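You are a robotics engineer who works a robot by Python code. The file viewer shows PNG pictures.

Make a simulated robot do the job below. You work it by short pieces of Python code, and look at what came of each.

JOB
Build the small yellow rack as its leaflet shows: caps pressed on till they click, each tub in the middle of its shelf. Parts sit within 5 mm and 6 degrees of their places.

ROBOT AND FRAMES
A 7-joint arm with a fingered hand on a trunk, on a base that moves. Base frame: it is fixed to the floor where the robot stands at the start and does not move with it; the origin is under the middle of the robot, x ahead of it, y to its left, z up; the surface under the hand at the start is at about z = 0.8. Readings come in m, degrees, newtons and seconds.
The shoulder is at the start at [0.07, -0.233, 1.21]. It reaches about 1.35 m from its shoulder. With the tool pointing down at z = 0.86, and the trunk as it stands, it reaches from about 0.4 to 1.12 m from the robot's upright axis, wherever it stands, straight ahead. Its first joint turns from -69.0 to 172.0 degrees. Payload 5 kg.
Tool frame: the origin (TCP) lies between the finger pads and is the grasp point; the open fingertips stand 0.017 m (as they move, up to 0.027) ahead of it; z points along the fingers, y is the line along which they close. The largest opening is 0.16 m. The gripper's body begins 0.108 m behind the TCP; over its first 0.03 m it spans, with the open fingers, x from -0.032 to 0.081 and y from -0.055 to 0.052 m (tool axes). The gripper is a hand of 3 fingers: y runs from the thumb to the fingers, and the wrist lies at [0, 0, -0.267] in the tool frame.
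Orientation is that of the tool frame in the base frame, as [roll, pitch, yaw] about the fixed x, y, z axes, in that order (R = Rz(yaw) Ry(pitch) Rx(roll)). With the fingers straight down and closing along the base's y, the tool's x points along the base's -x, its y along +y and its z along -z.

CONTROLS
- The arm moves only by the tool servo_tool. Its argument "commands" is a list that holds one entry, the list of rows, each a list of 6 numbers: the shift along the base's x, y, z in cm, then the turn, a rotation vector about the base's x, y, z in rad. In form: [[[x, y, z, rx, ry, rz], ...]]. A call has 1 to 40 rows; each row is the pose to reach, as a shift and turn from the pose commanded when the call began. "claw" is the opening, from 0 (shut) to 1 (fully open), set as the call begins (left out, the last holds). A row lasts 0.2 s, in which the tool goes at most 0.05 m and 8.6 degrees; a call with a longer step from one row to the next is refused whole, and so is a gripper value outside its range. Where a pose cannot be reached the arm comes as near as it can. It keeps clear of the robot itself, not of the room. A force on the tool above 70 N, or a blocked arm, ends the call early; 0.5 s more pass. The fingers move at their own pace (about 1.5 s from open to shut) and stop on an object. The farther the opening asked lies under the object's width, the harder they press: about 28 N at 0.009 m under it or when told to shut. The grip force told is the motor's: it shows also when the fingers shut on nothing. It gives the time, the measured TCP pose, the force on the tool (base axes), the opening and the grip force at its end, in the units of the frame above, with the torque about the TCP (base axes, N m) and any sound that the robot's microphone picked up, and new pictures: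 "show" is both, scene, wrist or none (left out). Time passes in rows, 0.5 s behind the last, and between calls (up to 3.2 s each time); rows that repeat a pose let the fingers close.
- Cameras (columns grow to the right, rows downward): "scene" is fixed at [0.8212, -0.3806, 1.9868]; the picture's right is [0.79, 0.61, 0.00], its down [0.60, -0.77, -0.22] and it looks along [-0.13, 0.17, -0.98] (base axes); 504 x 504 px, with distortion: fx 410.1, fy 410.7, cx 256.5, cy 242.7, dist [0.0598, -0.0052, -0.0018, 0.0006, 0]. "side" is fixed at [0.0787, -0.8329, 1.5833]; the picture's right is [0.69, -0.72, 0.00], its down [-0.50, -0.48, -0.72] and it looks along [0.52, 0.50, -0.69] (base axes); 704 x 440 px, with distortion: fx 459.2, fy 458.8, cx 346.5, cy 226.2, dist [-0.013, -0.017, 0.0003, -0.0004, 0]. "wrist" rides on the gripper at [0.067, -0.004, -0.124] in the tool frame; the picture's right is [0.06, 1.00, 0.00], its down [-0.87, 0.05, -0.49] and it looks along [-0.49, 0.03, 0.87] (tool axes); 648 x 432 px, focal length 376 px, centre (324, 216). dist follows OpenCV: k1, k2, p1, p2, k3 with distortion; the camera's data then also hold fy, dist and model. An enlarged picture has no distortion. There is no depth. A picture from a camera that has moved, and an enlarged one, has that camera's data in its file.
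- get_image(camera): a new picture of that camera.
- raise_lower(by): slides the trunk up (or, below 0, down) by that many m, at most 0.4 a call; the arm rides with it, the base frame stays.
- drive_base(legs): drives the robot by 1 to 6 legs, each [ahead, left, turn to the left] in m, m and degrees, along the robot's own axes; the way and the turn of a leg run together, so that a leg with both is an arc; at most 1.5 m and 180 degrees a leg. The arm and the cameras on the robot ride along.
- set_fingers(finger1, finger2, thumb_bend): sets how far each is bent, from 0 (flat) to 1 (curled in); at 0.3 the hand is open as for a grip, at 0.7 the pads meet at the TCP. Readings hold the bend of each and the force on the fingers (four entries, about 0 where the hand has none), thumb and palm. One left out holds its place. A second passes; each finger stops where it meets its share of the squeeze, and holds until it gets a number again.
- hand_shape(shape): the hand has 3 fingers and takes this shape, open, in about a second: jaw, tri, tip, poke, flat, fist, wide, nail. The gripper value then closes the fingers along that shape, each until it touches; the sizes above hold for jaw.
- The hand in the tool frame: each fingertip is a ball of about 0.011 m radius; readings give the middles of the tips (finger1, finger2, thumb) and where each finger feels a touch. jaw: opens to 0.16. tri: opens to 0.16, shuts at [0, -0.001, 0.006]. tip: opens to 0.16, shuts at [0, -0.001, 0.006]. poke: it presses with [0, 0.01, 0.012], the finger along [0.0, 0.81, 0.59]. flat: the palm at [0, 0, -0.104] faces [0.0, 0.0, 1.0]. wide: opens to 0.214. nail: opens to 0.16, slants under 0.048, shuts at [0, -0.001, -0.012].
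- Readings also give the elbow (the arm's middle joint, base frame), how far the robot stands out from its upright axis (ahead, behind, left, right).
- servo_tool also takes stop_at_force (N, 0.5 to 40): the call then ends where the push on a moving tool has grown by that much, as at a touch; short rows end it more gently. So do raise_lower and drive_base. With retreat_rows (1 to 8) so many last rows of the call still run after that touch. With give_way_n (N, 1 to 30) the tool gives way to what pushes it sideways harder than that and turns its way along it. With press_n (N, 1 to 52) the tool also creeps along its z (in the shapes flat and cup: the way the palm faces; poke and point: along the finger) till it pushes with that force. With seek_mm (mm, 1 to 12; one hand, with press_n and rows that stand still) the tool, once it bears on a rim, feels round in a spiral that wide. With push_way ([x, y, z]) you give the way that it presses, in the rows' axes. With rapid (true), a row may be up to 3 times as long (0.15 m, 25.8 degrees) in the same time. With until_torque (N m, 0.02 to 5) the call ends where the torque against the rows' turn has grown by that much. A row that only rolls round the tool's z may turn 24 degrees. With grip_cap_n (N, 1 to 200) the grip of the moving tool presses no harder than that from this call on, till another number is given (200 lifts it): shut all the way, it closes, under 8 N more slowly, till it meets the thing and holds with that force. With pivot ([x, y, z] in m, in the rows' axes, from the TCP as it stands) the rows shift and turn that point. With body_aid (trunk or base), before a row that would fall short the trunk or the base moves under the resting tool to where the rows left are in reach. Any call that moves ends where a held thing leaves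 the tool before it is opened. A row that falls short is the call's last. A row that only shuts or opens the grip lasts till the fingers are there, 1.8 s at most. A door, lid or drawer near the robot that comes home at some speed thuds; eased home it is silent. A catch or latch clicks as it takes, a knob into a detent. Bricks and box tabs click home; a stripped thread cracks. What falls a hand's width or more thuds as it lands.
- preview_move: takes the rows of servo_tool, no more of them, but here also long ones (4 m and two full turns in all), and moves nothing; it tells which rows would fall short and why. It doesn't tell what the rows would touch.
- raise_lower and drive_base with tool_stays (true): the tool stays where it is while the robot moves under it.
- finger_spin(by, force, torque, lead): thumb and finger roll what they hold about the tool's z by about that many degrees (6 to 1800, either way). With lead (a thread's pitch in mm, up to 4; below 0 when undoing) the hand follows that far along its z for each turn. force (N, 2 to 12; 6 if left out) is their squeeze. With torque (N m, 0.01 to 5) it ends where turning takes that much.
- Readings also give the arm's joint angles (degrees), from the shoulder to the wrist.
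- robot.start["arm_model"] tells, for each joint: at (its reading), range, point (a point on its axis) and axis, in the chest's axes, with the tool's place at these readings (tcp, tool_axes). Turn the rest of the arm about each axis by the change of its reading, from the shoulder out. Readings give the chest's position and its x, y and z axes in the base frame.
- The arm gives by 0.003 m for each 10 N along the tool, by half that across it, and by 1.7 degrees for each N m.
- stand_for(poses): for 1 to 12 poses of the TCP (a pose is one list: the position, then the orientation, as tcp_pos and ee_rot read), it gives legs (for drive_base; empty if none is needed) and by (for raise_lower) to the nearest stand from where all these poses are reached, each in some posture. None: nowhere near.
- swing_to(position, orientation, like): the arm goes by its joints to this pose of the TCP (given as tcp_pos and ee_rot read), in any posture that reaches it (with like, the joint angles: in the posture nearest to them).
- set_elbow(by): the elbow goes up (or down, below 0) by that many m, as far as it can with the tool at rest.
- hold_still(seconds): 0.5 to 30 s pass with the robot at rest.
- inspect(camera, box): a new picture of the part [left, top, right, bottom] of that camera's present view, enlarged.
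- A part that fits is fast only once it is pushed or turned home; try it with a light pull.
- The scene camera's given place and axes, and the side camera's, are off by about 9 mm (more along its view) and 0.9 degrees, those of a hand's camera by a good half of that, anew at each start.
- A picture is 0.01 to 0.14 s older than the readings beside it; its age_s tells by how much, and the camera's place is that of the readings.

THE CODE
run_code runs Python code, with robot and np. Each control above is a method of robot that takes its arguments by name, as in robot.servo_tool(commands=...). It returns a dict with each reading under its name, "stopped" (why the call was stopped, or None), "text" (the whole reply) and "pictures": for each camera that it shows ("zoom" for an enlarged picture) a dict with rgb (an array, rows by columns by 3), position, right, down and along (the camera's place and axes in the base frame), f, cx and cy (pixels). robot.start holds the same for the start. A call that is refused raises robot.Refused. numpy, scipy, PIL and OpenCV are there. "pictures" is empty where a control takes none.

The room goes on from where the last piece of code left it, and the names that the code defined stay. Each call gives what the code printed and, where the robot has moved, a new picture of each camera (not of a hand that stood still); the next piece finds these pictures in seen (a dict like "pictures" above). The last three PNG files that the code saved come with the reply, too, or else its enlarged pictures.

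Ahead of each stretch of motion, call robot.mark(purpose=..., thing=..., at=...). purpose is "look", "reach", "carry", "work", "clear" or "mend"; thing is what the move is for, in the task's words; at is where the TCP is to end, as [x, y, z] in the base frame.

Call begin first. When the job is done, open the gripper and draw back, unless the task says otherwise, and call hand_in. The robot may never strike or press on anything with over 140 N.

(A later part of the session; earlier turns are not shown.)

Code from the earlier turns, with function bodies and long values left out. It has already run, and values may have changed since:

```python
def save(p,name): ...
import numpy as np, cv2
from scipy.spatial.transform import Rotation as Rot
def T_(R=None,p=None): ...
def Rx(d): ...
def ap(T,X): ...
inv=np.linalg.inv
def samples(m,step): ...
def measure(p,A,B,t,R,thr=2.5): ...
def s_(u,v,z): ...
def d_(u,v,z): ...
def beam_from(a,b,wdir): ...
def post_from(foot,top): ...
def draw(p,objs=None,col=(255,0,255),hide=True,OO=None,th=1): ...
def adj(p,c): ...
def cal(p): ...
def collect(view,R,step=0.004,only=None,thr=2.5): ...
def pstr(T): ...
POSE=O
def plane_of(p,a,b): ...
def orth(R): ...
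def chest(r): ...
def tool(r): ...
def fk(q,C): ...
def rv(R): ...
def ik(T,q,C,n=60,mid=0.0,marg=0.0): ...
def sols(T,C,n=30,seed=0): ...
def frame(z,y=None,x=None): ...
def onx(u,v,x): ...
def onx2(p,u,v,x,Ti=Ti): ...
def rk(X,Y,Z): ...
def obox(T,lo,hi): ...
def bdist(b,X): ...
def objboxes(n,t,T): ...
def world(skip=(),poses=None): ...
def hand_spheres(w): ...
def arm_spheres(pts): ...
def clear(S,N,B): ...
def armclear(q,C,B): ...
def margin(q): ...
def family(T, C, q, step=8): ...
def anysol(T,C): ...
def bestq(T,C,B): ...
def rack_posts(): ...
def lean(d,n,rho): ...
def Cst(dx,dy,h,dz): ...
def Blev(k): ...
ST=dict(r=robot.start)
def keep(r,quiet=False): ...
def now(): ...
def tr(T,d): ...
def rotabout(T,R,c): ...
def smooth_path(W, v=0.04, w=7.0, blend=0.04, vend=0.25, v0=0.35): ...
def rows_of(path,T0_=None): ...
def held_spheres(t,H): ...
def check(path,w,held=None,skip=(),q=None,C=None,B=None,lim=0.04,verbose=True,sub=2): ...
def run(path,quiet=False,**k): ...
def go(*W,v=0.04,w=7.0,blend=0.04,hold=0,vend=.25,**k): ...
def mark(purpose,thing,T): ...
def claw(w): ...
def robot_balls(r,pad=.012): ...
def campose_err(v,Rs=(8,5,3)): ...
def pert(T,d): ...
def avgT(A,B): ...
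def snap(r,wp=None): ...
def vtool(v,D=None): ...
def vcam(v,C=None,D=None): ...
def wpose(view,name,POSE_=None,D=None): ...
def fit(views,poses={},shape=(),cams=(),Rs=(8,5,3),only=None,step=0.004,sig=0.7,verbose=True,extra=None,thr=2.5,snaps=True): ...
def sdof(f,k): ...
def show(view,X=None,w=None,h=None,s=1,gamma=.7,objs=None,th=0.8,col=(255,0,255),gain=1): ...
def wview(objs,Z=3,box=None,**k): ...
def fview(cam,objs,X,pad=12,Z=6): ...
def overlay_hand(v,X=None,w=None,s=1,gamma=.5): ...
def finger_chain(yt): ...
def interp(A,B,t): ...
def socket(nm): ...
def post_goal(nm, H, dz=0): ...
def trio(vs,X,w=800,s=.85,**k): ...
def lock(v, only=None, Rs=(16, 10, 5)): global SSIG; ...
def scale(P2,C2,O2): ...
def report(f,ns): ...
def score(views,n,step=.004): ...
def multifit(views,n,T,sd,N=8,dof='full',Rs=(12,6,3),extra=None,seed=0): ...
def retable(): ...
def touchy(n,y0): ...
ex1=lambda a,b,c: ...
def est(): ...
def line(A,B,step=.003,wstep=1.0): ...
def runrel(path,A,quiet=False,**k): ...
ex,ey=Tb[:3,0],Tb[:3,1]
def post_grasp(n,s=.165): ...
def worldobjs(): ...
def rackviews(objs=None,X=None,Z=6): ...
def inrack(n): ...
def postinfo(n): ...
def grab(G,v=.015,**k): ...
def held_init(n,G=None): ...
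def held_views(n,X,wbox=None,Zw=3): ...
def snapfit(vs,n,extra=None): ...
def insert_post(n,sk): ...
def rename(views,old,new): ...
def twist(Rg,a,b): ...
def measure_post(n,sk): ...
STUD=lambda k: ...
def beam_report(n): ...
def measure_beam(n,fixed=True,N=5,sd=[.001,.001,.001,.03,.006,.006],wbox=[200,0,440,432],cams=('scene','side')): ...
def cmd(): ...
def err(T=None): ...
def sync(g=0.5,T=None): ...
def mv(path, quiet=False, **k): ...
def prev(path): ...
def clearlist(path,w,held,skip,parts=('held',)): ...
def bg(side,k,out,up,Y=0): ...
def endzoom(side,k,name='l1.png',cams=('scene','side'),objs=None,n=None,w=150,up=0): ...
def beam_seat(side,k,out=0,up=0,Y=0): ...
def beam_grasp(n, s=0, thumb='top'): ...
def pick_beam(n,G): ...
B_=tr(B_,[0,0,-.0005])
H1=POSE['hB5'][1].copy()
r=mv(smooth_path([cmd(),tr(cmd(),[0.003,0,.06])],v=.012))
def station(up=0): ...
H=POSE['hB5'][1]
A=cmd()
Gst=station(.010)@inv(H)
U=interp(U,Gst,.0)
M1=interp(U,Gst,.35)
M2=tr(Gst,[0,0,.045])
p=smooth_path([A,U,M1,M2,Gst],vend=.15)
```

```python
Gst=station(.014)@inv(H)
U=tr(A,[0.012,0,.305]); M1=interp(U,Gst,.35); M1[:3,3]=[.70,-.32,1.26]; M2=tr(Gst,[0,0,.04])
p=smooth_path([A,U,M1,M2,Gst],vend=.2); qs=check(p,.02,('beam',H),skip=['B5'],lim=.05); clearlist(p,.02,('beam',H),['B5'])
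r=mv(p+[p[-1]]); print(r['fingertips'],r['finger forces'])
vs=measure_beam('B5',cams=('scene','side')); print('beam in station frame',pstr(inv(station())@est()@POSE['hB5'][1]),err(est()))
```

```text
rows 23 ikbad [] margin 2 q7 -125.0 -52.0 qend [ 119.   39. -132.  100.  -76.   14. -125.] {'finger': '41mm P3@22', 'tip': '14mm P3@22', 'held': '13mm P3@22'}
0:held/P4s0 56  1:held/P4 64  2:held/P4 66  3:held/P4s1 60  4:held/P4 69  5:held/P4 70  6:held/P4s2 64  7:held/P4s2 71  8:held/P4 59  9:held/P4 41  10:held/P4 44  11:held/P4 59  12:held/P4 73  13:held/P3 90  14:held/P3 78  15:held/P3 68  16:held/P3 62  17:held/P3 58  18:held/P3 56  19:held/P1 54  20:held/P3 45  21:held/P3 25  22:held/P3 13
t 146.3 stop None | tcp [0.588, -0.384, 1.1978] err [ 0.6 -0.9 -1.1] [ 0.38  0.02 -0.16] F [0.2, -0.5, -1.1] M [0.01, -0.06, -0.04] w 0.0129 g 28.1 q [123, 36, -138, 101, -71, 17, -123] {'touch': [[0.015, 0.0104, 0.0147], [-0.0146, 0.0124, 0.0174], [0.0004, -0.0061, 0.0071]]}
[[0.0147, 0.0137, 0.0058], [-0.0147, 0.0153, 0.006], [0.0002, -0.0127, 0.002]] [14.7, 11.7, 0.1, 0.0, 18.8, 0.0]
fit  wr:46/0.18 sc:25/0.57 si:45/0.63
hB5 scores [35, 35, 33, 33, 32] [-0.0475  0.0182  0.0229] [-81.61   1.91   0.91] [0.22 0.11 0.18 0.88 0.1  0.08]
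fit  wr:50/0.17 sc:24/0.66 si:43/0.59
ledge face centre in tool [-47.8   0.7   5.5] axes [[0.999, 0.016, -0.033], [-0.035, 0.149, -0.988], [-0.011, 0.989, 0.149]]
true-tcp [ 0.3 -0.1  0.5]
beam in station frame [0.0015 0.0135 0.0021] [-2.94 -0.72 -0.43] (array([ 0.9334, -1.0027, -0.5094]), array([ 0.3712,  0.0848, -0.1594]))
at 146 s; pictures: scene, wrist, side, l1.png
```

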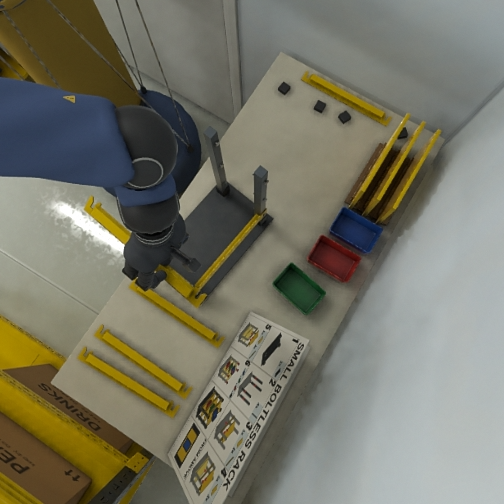

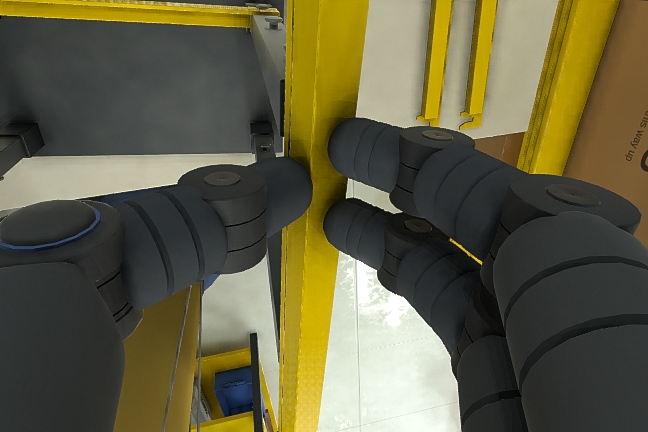

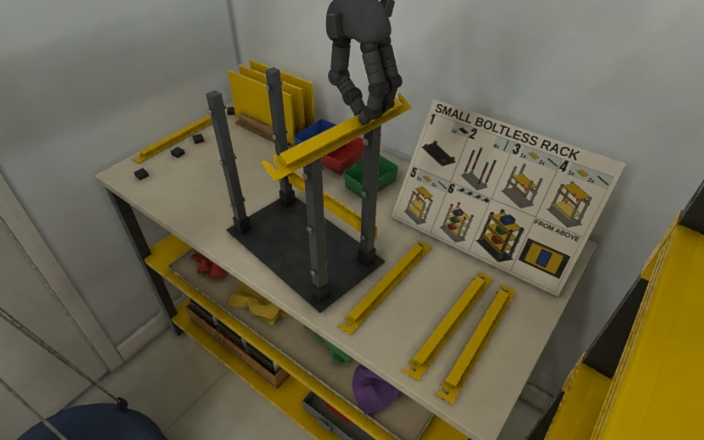

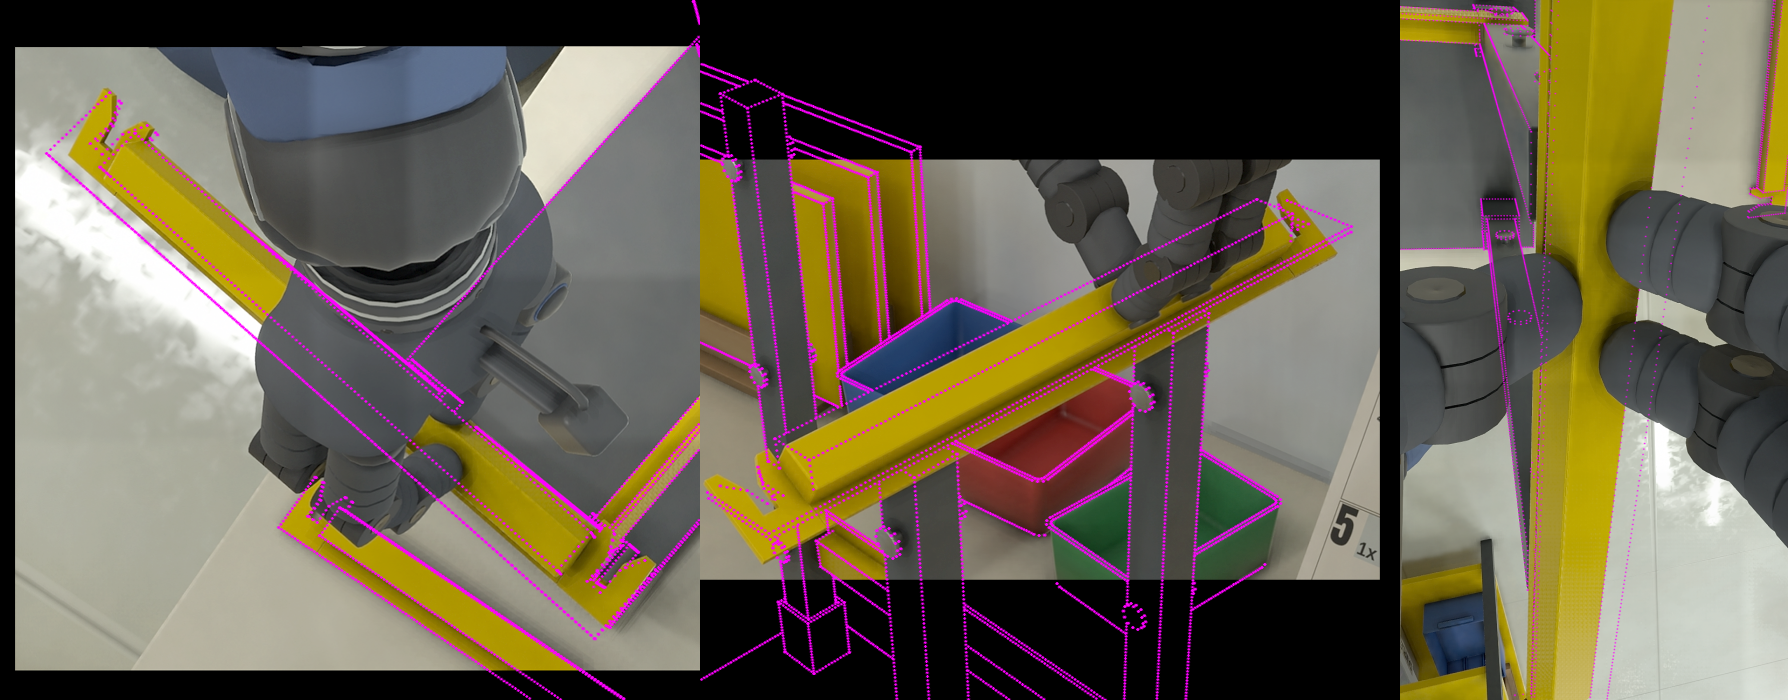

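```python
Hp=POSE['hB5'][1].copy(); best=[]
for a in (20,30,40,50,60):
    T=rotabout(Hp,Rx(a),ap(Hp,[0,.012,-.02])); T=tr(T,[0,0,.003])
    multifit(vs,'hB5',T,[.001,.002,.002,.08,.02,.02],N=4,Rs=(16,8,4)); best.append((score(vs,'hB5'),POSE['hB5'][1]))
best.sort(key=lambda a:-a[0]); POSE['hB5'][1]=best[0][1]; f=fit(vs,{'hB5':'full'},only=['hB5'],Rs=(4,3,2.5)); beam_report('hB5')
H=POSE['hB5'][1]
print('beam in station frame',pstr(inv(station())@est()@H))
Hi=inv(H)
for t in ST['r']['fingertips']: print('tip in beam',(ap(Hi,t)*1000).round(1))
for t in ST['r']['touch']: print('touch in beam',(ap(Hi,t)*1000).round(1))
pe=ap(est()@H,[0,0,-.02]); im=show(vs[0]); im=cv2.resize(im,(int(im.shape[1]*700/im.shape[0]),700),interpolation=cv2.INTER_AREA)
save(np.hstack([show(v,pe,w_,w_,700/w_)[:700,:700] for v,w_ in zip(vs[1:],(875,1000))]+[im]),'l1.png')
g=robot.get_image(camera='wrist'); print(g['text']); save(g['pictures']['wrist'],'l2.png')
```

```text
fit  wr:73/0.32 sc:51/0.46 si:128/0.32
hB5 scores [152, 152, 152, 40] [-0.0474  0.0091  0.0356] [-48.06   1.96   0.83] [0.09 0.07 0.09 0.39 0.05 0.04]
fit  wr:73/0.32 sc:51/0.46 si:128/0.32
hB5 scores [153, 152, 150, 56] [-0.0474  0.0091  0.0356] [-48.06   1.96   0.83] [0.09 0.07 0.09 0.39 0.05 0.04]
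fit  wr:73/0.32 sc:51/0.46 si:128/0.32
hB5 scores [153, 150, 75, 44] [-0.0474  0.0091  0.0356] [-48.06   1.96   0.83] [0.09 0.07 0.09 0.39 0.05 0.04]
fit  wr:73/0.32 sc:51/0.46 si:128/0.31
hB5 scores [147, 68, 59, 30] [-0.0474  0.0091  0.0356] [-48.07   1.96   0.83] [0.09 0.07 0.09 0.39 0.05 0.04]
fit  wr:36/0.87 sc:26/0.41 si:37/0.81
hB5 scores [35, 34, 32, 31] [-0.0488 -0.0031  0.0333] [-25.17  -1.38   1.7 ] [0.17 0.17 0.25 0.91 0.12 0.09]
fit  wr:73/0.32 sc:45/0.41 si:128/0.30
ledge face centre in tool [-48.1   4.2  11.5] axes [[0.999, 0.015, -0.034], [-0.036, 0.667, -0.744], [0.011, 0.745, 0.667]]
beam in station frame [ 0.0011 -0.0007 -0.0043] [30.35 -0.66 -0.36]
tip in beam [ 63.1  23.1 -15.9]
tip in beam [ 33.7  25.  -14.9]
tip in beam [ 48.3   8.8 -38.3]
touch in beam [ 63.1  14.2 -12.4]
touch in beam [33.4 14.6 -9.5]
touch in beam [ 48.5   9.4 -30. ]
taken
at 146 s; pictures: l1.png, l2.png
```

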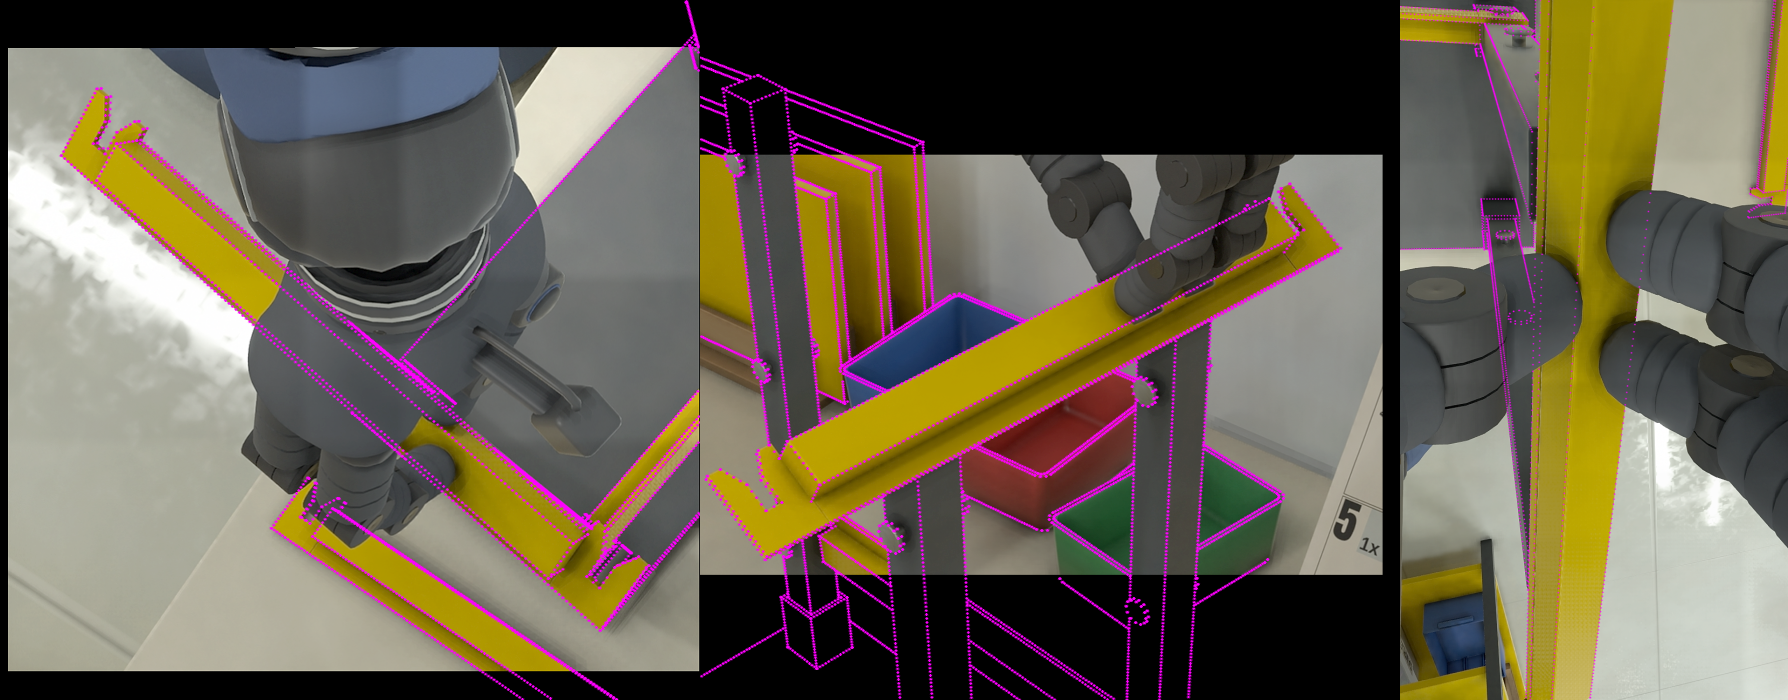

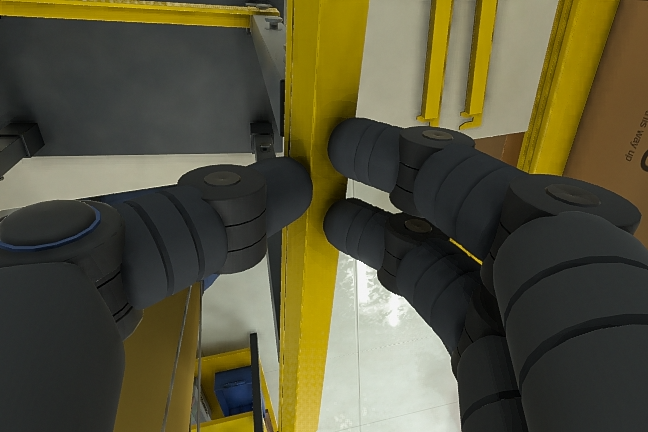

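```python
mark('mend','beam',now()); sync(.7,est())
A=cmd(); B_=tr(A,-ey*.004+[0,0,-.004])
r=mv([interp(A,B_,.6),B_],grip_cap_n=10); print(r['fingertips'],r['finger forces'])
```

```text
t 147.3 stop None | tcp [0.5871, -0.3874, 1.196] err [-0.8  0.2  1.5] [-0.08  0.17 -0.15] F [0.3, -1.2, 1.2] M [0.01, -0.05, 0.02] w 0.0125 g 11.7 q [123, 37, -138, 101, -71, 16, -124] {'touch': [[0.0146, 0.0102, 0.0152], [-0.0143, 0.0107, 0.0177], [0.0002, -0.0074, 0.0082]]}
[[0.0152, 0.0128, 0.0054], [-0.0143, 0.0144, 0.0053], [0.0002, -0.0146, 0.0038]] [6.2, 5.4, 0.0, 0.1, 8.2, 0.0]
at 147 s; pictures: scene, wrist, side
```

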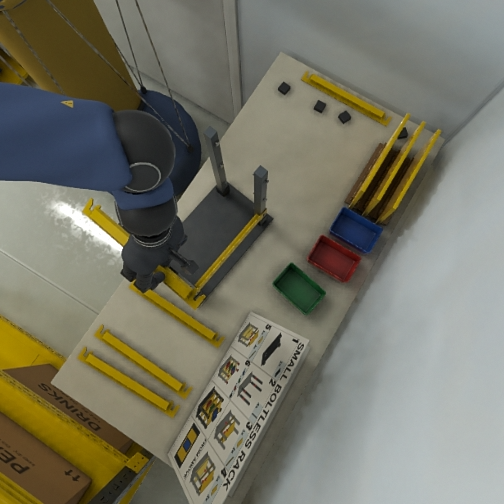

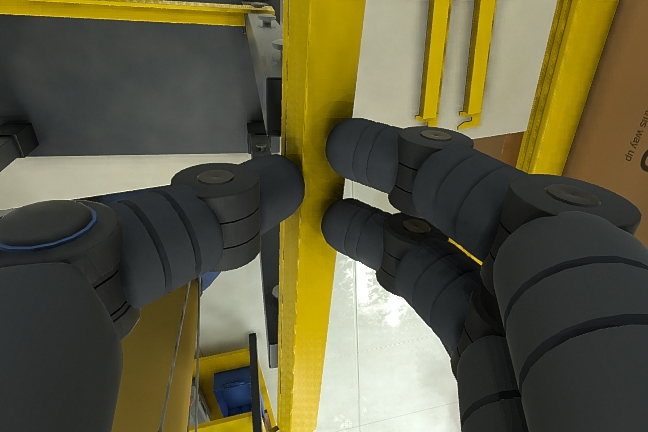

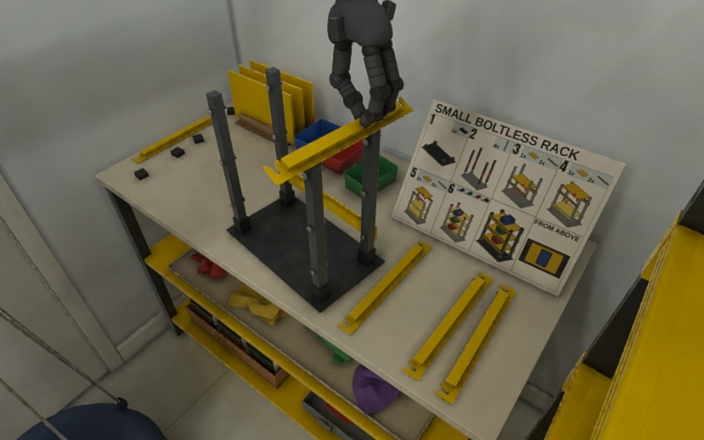

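```python
vs=measure_beam('B5',cams=('scene','side'),wbox=[180,0,440,432]); H=POSE['hB5'][1]
f=fit(vs,{'hB5':'full','P1':[3,4],'P3':[3,4]},only=['hB5','P1','P3'],Rs=(6,4,3))
print('beam in station frame',pstr(inv(station())@est()@H)); print(postinfo('P1'),postinfo('P3'))
Tr=inv(POSE['base'][1])@est()
print('COM',ap(Tr@H,[0,.007,-.0185])*1000,'tips',ap(Tr,np.array(ST['r']['fingertips']))*1000)
for x in(-.07,.07): print(ap(Tr@H,[[x,0,0],[x,0,-.0296]])*1000)
```

```text
fit  wr:73/0.42 sc:41/0.59 si:151/0.25
hB5 scores [163, 162, 162, 161, 161] [-0.0474  0.0105  0.0367] [-54.76   2.44   0.94] [0.1  0.08 0.08 0.44 0.04 0.04]
fit  wr:76/0.34 sc:45/0.29 si:151/0.28
ledge face centre in tool [-48.7   2.5  12.6] axes [[0.999, 0.014, -0.042], [-0.042, 0.584, -0.811], [0.013, 0.812, 0.584]]
true-tcp [ 0.6 -0.9 -0.9]
fit  wr:209/0.34 sc:55/0.45 si:233/0.33
beam in station frame [-0.0004 -0.0042  0.0012] [24.06 -0.58 -0.1 ]
P1 foot [ -70.1 -141.8    7.6] top [ -69.9 -138.2  367.6] yaw 180.0 P3 foot [  69.4 -141.3    8.4] top [  69.6 -139.4  368.4] yaw -179.9
COM [  -0.2605 -145.7039  377.3726] tips [[  63.9538 -156.4675  391.226 ]
 [  34.4967 -157.8802  392.9882]
 [  48.9122 -129.2416  387.936 ]]
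[[ -70.4218 -159.0384  363.5587]
 [ -70.1296 -132.0119  375.6269]]
[[  69.5709 -160.4447  363.3178]
 [  69.8632 -133.4182  375.3859]]
at 147 s; pictures: l1.png
```

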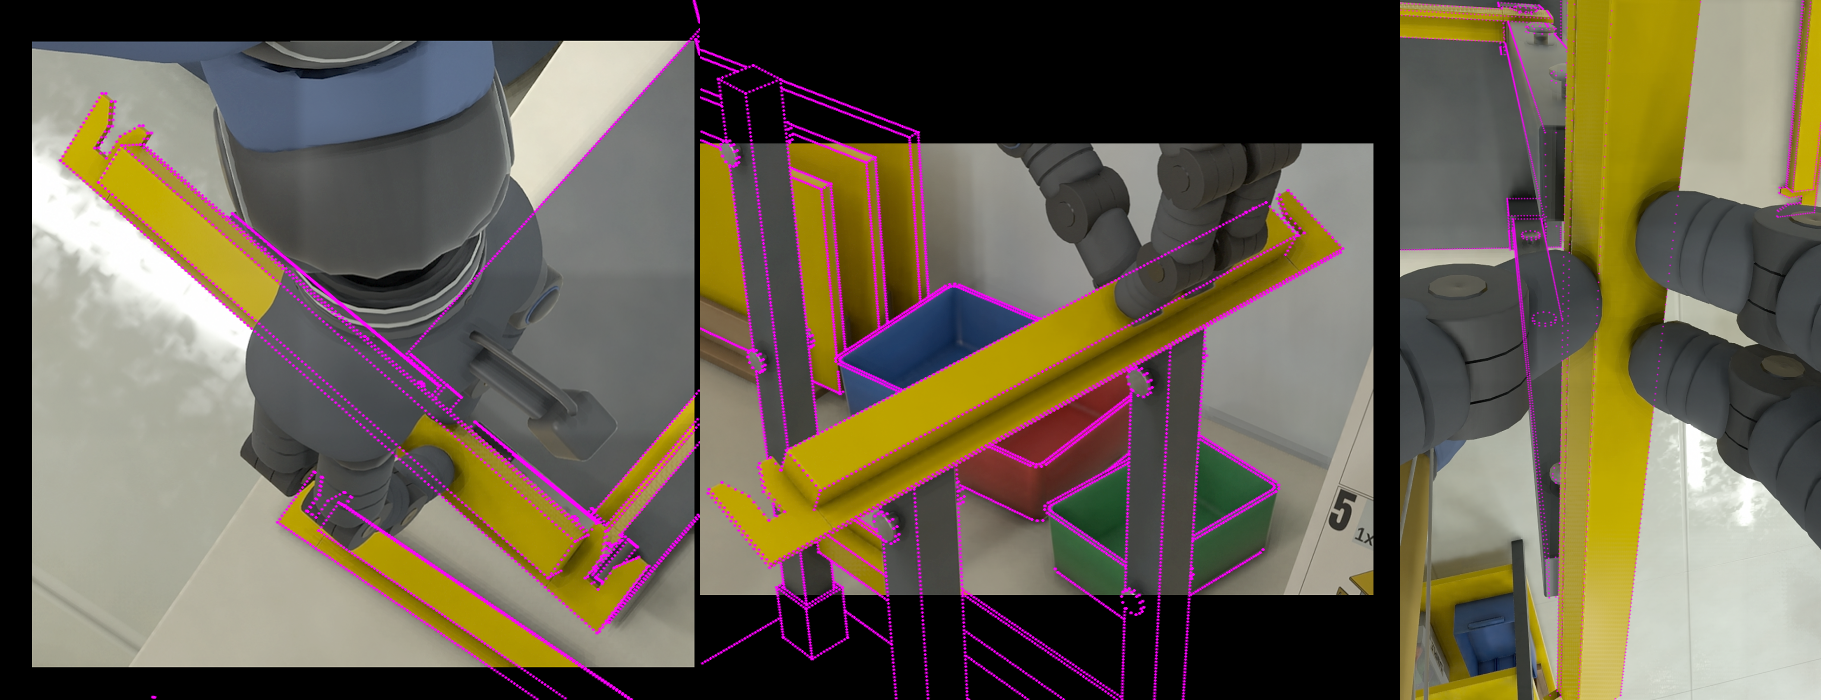

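```python
sync(.5,est()); A=cmd(); piv=rk(0,-.150,.3676)
for ang in (16,13,10):
    B_=tr(rotabout(A,Rot.from_rotvec(-ex*np.radians(ang)).as_matrix(),piv),ey*.001)
    p=[tr(rotabout(A,Rot.from_rotvec(-ex*np.radians(ang*t)).as_matrix(),piv),ey*.001*t) for t in np.arange(1,7)/6]
    check(p,.013,lim=.01)
    if prev(p): break
print(ang)
r=mv(p); print(r['fingertips'],r['finger forces'])
POSE['hB5'][1]=H; vs=measure_beam('B5',cams=('scene','side'),wbox=[180,0,440,432],sd=[.001,.002,.002,.1,.006,.006]); H=POSE['hB5'][1]
print('beam in station frame',pstr(inv(station())@est()@H))
Tr=inv(POSE['base'][1])@est()
print('COM',ap(Tr@H,[0,.007,-.0185])*1000,'tips',ap(Tr,np.array(ST['r']['fingertips']))*1000)
```

```text
rows 6 ikbad [] margin 2 q7 -123.0 -118.0 qend [ 119.   27. -137.   99.  -81.   11. -118.] {'tip': '5mm P3@5'}
preview: every row is in reach
16
t 149.0 stop None | tcp [0.5875, -0.3786, 1.1932] err [-0.3  1.3  1.6] [ 0.16  0.02 -0.02] F [0.7, -0.2, -0.8] M [0.0, -0.03, 0.02] w 0.0131 g 10.4 q [121, 26, -141, 100, -78, 12, -117] {'touch': [[0.0151, 0.0106, 0.0149], [-0.0168, 0.011, 0.017], [0.0003, -0.0074, 0.0088]]}
[[0.0148, 0.0141, 0.0049], [-0.0143, 0.0144, 0.0053], [0.0002, -0.0146, 0.0038]] [4.1, 3.0, 0.0, 0.0, 5.0, 0.1]
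fit  wr:75/0.45 sc:133/0.37 si:152/0.33
hB5 scores [232, 232, 231, 231, 231] [-0.0485  0.011   0.0368] [-55.8    2.56   0.78] [0.08 0.06 0.06 0.32 0.03 0.04]
fit  wr:73/0.36 sc:133/0.29 si:152/0.31
ledge face centre in tool [-49.5   2.7  13. ] axes [[0.999, 0.014, -0.045], [-0.045, 0.564, -0.824], [0.014, 0.826, 0.564]]
true-tcp [ 0.6 -0.4 -0.4]
beam in station frame [-0.0004 -0.0004  0.0006] [ 6.87 -0.37  0.31]
COM [  -0.3874 -141.528   376.3472] tips [[  64.2423 -148.3366  394.0127]
 [  35.1541 -148.366   394.9791]
 [  49.5332 -122.1557  382.3395]]
at 149 s; pictures: scene, wrist, side, l1.png
```

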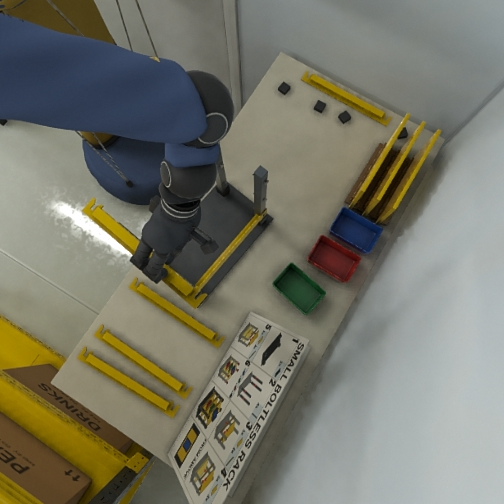

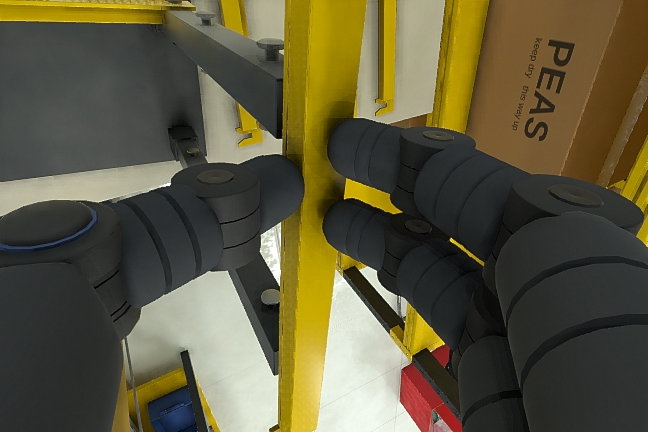

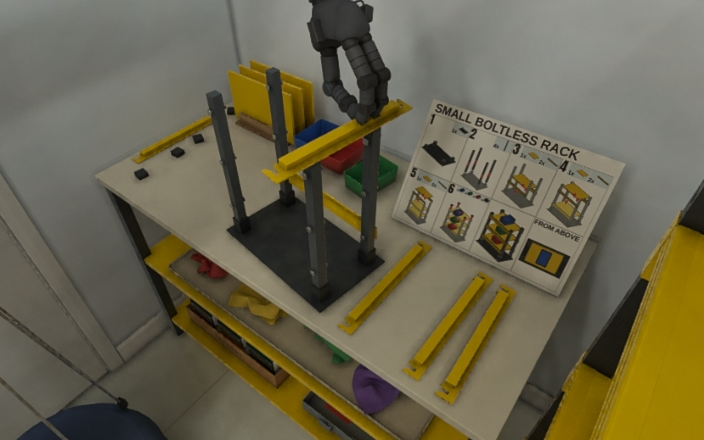

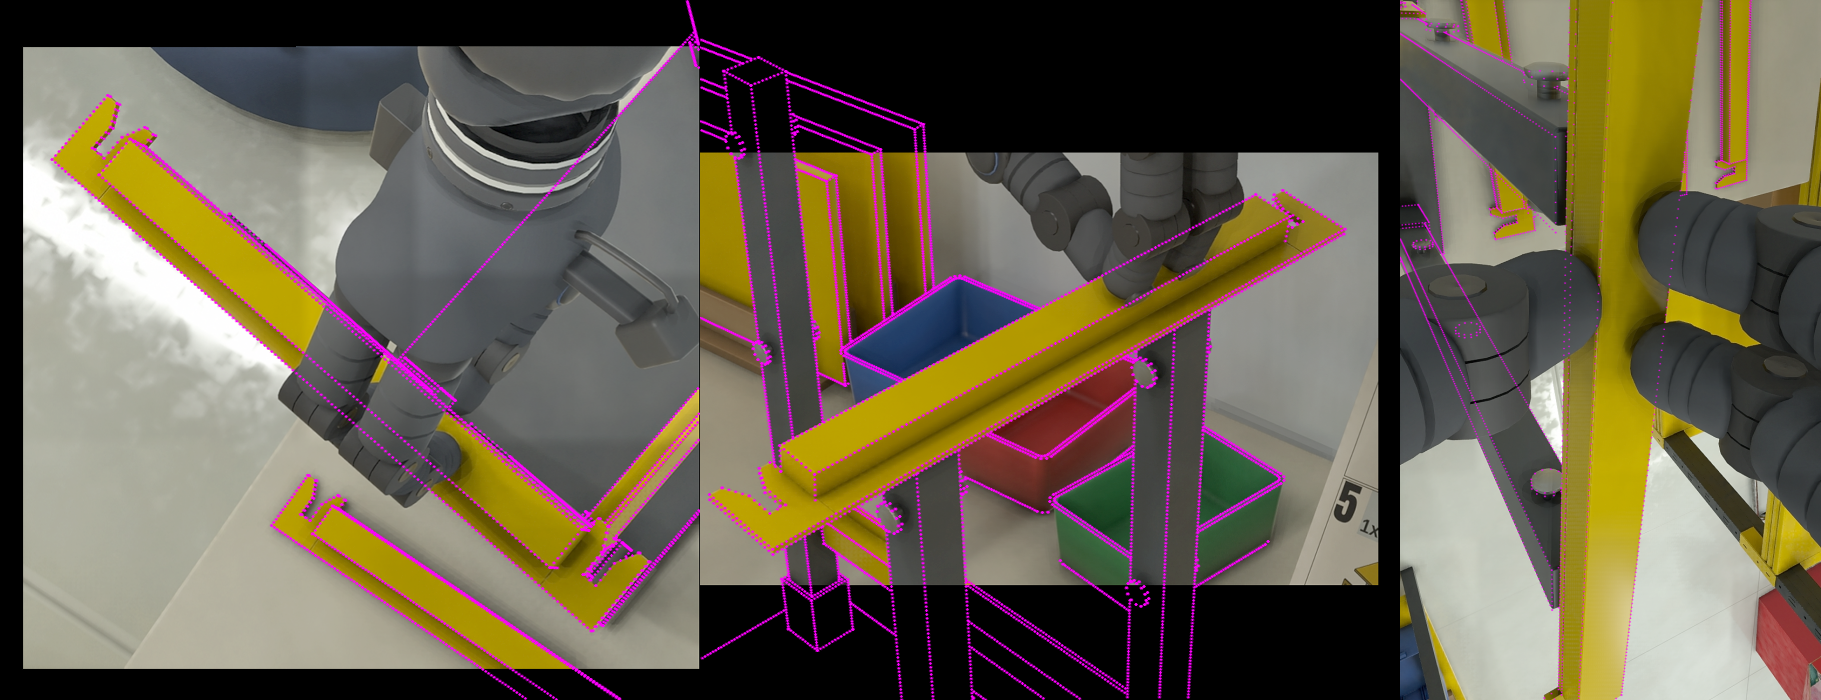

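```python
sync(.5,est()); POSE['B5']=['beam',station()]
def take_pose(n):
    B=POSE[n][1]; R=frame(-B[:3,2],y=-B[:3,1]); c=ap(B,[0,.0074,-.0195]); return T_(R,c-R@np.array([0,-.001,.005]))
Gt=take_pose('B5'); A=cmd()
W1=tr(A,[0,0,.035]); W2=interp(A,Gt,.4); W2[:3,3]=rk(.025,-.17,.425); W3=interp(A,Gt,.85); W3[:3,3]=rk(0,-.205,.39)
p=smooth_path([A,W1,W2,W3,tr(Gt,-ey*.045)],blend=.025); qs=check(p,.034,lim=.03); okk=prev(p); clearlist(p+[Gt],.034,None,[],('tip','finger'))
mark('clear','beam',W1); r=mv([A,A],claw=claw(.034),grip_cap_n=200); print(r['fingertips'],r['finger forces'])
ob=worldobjs(); pe=ap(station(),[[-.155,0,0],[.155,0,-.04]]); vs=[fview(c,ob,pe,pad=8) for c in('scene','side')]
f=fit(vs,{'B5':'full'},only=['B5'],Rs=(8,5,3)); print(pstr(inv(station())@POSE['B5'][1]))
save(np.hstack([show(v,pe.mean(0),w_,w_,600/w_,objs=[])[:600,:600] for v,w_ in zip(vs,(1000,1200))]),'l1.png')
```

```text
rows 20 ikbad [] margin 4 q7 -145.0 -119.0 qend [  60.   72.  -85.   83.   -4.   78. -120.] {'tip': '9mm B5l@0', 'elbow': '76mm unit@15'}
preview: every row is in reach
0:tip/B5l 9  1:tip/B5l 20  2:tip/B5l 21  3:tip/B5l 23  4:tip/B5l 25  5:tip/B5l 28  6:tip/B5l 31  7:tip/B5l 34  8:tip/B5l 34  9:tip/B5l 33  10:tip/B5l 32  11:tip/B5l 32  12:tip/B5l 33  13:tip/B5l 35  14:tip/B5 37  15:tip/B5 38  16:tip/B5 32  17:tip/B5 26  18:tip/B5 23  19:tip/B5 22  20:tip/B5l 8
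t 150.5 stop None | tcp [0.5874, -0.3786, 1.1934] err [-0.6  0.9  1.2] [ 0.08  0.05 -0.05] F [0.1, -0.2, 0.2] M [-0.01, 0.03, 0.0] w 0.0341 g 0.0 q [121, 26, -141, 100, -78, 12, -117] {'mean force': [0.19, -0.1, -0.3]}
[[0.0149, 0.0275, 0.0063], [-0.0142, 0.0272, 0.0058], [-0.0002, -0.0293, 0.0047]] [0.1, 0.0, 0.1, 0.0, 0.1, 0.0]
fit  sc:91/0.20 si:131/0.37
[-0.0004  0.0001  0.0024] [ 1.1  -0.55 -0.  ]
at 151 s; pictures: scene, wrist, side, l1.png
```

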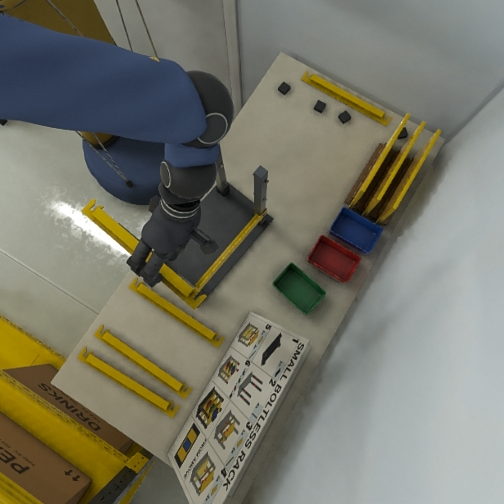

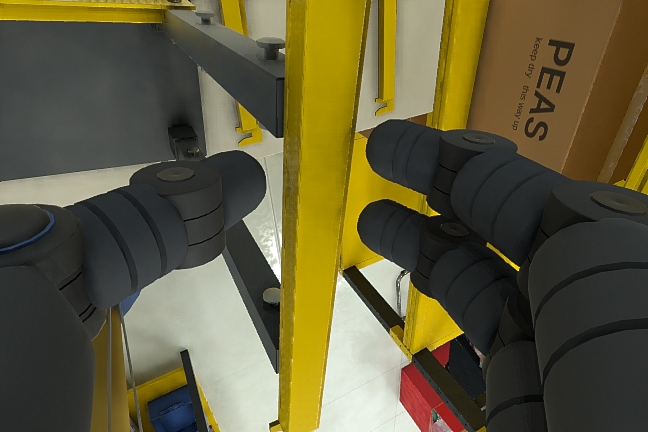

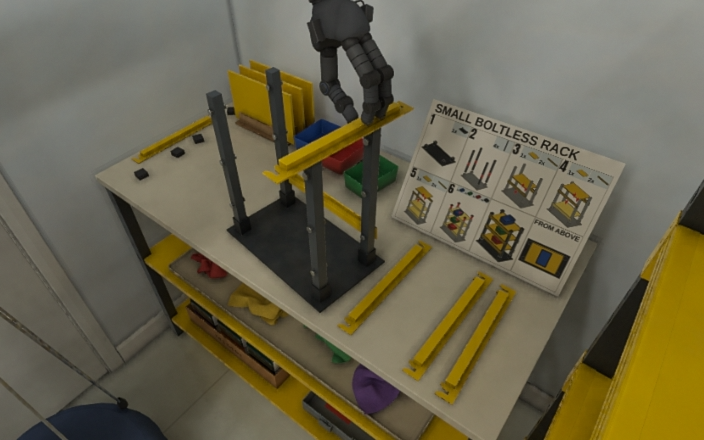

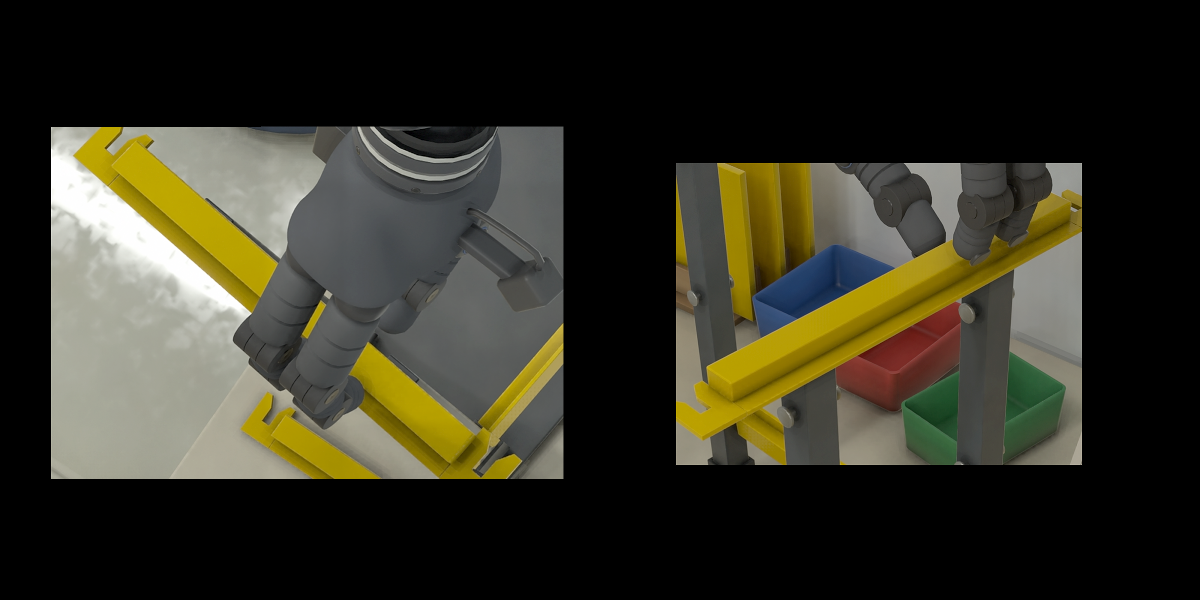

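```python
import inspect as _insp
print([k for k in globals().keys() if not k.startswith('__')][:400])
print(pstr(cmd()), pstr(now()))
print(len(p), pstr(p[0]), pstr(p[-1]))
for k,v in POSE.items():
    print(k, v[0], pstr(v[1]))
```

```text
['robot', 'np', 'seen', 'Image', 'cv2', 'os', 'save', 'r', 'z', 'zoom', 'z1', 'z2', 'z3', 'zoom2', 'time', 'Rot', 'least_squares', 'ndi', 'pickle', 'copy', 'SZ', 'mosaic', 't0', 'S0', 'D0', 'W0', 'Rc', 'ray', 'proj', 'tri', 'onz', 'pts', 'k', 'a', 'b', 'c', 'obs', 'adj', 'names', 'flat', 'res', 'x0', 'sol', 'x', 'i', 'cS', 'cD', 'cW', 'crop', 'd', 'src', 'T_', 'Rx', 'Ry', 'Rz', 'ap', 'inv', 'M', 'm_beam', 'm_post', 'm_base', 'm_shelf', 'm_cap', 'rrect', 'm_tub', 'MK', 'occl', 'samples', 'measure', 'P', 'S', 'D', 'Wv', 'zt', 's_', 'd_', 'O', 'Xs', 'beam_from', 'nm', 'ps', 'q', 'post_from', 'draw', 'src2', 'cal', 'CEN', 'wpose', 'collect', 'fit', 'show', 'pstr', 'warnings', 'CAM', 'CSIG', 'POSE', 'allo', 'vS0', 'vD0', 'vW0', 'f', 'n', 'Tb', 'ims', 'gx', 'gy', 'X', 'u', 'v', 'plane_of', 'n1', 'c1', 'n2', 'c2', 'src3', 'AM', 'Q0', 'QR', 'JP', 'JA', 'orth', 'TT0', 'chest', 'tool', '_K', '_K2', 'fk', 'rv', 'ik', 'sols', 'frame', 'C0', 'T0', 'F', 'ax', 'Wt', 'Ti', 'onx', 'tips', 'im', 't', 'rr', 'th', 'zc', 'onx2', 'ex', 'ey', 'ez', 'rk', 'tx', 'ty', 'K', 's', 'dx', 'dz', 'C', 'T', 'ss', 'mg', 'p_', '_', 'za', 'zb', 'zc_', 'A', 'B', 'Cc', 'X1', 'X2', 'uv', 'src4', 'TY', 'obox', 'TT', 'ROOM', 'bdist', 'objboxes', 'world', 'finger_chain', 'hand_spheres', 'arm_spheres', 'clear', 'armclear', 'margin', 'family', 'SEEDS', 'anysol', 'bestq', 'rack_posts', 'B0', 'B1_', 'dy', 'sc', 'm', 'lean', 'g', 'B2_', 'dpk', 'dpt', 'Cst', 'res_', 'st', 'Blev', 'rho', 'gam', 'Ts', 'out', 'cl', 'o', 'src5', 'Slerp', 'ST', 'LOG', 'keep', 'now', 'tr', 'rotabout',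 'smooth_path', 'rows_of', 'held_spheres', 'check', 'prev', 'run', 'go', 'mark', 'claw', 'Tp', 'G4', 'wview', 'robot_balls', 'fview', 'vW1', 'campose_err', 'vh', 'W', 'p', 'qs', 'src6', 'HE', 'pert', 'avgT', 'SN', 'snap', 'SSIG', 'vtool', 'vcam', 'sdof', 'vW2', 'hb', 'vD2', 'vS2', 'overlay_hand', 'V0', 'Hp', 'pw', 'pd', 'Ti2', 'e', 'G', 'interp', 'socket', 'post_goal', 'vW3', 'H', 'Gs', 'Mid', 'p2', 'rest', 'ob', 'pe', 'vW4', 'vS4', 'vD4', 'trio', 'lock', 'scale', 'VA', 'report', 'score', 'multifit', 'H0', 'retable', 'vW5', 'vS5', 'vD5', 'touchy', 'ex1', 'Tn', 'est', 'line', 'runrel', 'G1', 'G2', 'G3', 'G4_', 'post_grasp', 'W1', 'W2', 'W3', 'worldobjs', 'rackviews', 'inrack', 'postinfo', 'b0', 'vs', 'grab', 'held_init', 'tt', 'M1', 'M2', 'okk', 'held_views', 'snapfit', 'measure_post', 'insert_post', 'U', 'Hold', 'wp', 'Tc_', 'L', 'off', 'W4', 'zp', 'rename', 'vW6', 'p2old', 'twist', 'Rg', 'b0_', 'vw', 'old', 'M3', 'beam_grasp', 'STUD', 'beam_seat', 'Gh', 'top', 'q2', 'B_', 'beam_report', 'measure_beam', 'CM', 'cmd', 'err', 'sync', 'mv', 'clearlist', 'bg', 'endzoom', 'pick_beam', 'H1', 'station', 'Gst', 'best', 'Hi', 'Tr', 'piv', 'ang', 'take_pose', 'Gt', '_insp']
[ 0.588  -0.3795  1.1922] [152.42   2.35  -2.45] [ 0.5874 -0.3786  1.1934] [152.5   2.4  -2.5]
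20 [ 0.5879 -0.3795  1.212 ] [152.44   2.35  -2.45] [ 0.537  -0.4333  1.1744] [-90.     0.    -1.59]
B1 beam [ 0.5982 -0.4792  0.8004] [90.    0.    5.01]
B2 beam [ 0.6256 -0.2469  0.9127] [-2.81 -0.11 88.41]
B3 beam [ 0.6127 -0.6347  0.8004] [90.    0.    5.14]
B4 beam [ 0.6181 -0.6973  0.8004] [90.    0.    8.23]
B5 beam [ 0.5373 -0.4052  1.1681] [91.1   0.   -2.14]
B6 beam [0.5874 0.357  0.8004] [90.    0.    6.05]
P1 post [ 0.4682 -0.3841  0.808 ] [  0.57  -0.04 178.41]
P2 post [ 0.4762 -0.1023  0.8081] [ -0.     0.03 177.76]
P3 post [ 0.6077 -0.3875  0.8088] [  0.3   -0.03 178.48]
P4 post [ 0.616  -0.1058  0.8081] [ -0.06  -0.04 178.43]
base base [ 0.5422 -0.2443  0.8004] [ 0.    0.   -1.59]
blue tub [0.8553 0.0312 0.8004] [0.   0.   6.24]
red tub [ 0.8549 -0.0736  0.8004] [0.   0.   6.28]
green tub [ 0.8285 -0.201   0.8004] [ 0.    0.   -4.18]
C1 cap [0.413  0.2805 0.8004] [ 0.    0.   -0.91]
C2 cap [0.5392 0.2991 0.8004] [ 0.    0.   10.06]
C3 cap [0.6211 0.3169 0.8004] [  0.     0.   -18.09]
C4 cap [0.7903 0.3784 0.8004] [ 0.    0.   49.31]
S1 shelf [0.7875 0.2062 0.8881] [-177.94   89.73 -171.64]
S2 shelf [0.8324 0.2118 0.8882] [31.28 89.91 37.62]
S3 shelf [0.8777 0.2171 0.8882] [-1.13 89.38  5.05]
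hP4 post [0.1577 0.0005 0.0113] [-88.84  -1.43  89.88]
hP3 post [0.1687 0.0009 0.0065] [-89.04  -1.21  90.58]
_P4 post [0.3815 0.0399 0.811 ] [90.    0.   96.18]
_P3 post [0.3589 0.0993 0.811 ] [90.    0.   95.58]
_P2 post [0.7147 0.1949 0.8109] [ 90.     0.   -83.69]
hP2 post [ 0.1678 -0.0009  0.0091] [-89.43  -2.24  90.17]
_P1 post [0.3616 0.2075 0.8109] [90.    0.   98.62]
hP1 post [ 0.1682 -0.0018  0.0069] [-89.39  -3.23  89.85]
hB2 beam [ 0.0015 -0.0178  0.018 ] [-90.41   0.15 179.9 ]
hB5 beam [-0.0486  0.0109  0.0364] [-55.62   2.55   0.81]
at 151 s; pictures: none, as the robot has not moved
```

```python
Gt=take_pose('B5'); print(pstr(Gt))
for i in (0,4,8,12,16,19): print(i,pstr(p[i]))
pre=Gt@T_(np.eye(3),[0,0,-.045]); print(pstr(pre))
qs=check(p,.034,skip=[])
mark('reach','beam for level 1, front',Gt)
r=mv(p)
vs=[wview(worldobjs(),Z=2)]
save(show(vs[0]),'l1.png')
```

```text
[ 0.5379 -0.3908  1.1747] [-88.9    0.    -2.14]
0 [ 0.5879 -0.3795  1.212 ] [152.44   2.35  -2.45]
4 [ 0.5746 -0.398   1.2263] [176.99   2.1   -1.88]
8 [ 0.5602 -0.4179  1.2224] [-155.95    1.59   -1.43]
12 [ 0.5469 -0.4354  1.2045] [-128.9     0.92   -1.27]
16 [ 0.5366 -0.4441  1.1852] [-101.93    0.26   -1.43]
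19 [ 0.537  -0.4333  1.1744] [-90.     0.    -1.59]
[ 0.5362 -0.4358  1.1739] [-88.9    0.    -2.14]
rows 20 ikbad [] margin 4 q7 -145.0 -119.0 qend [  60.   72.  -85.   83.   -4.   78. -120.] {'finger': '39mm B5l@0', 'tip': '12mm B5l@0', 'elbow': '75mm unit@15'}
t 155.0 stop None | tcp [0.5347, -0.4324, 1.173] err [-2.3  0.9 -1.4] [-0.39  0.21 -0.01] F [-0.6, -0.3, -0.7] M [0.01, 0.0, 0.04] w 0.0348 g 0.1 q [65, 73, -94, 84, 6, 77, -113] {}
at 155 s; pictures: scene, wrist, side, l1.png
```

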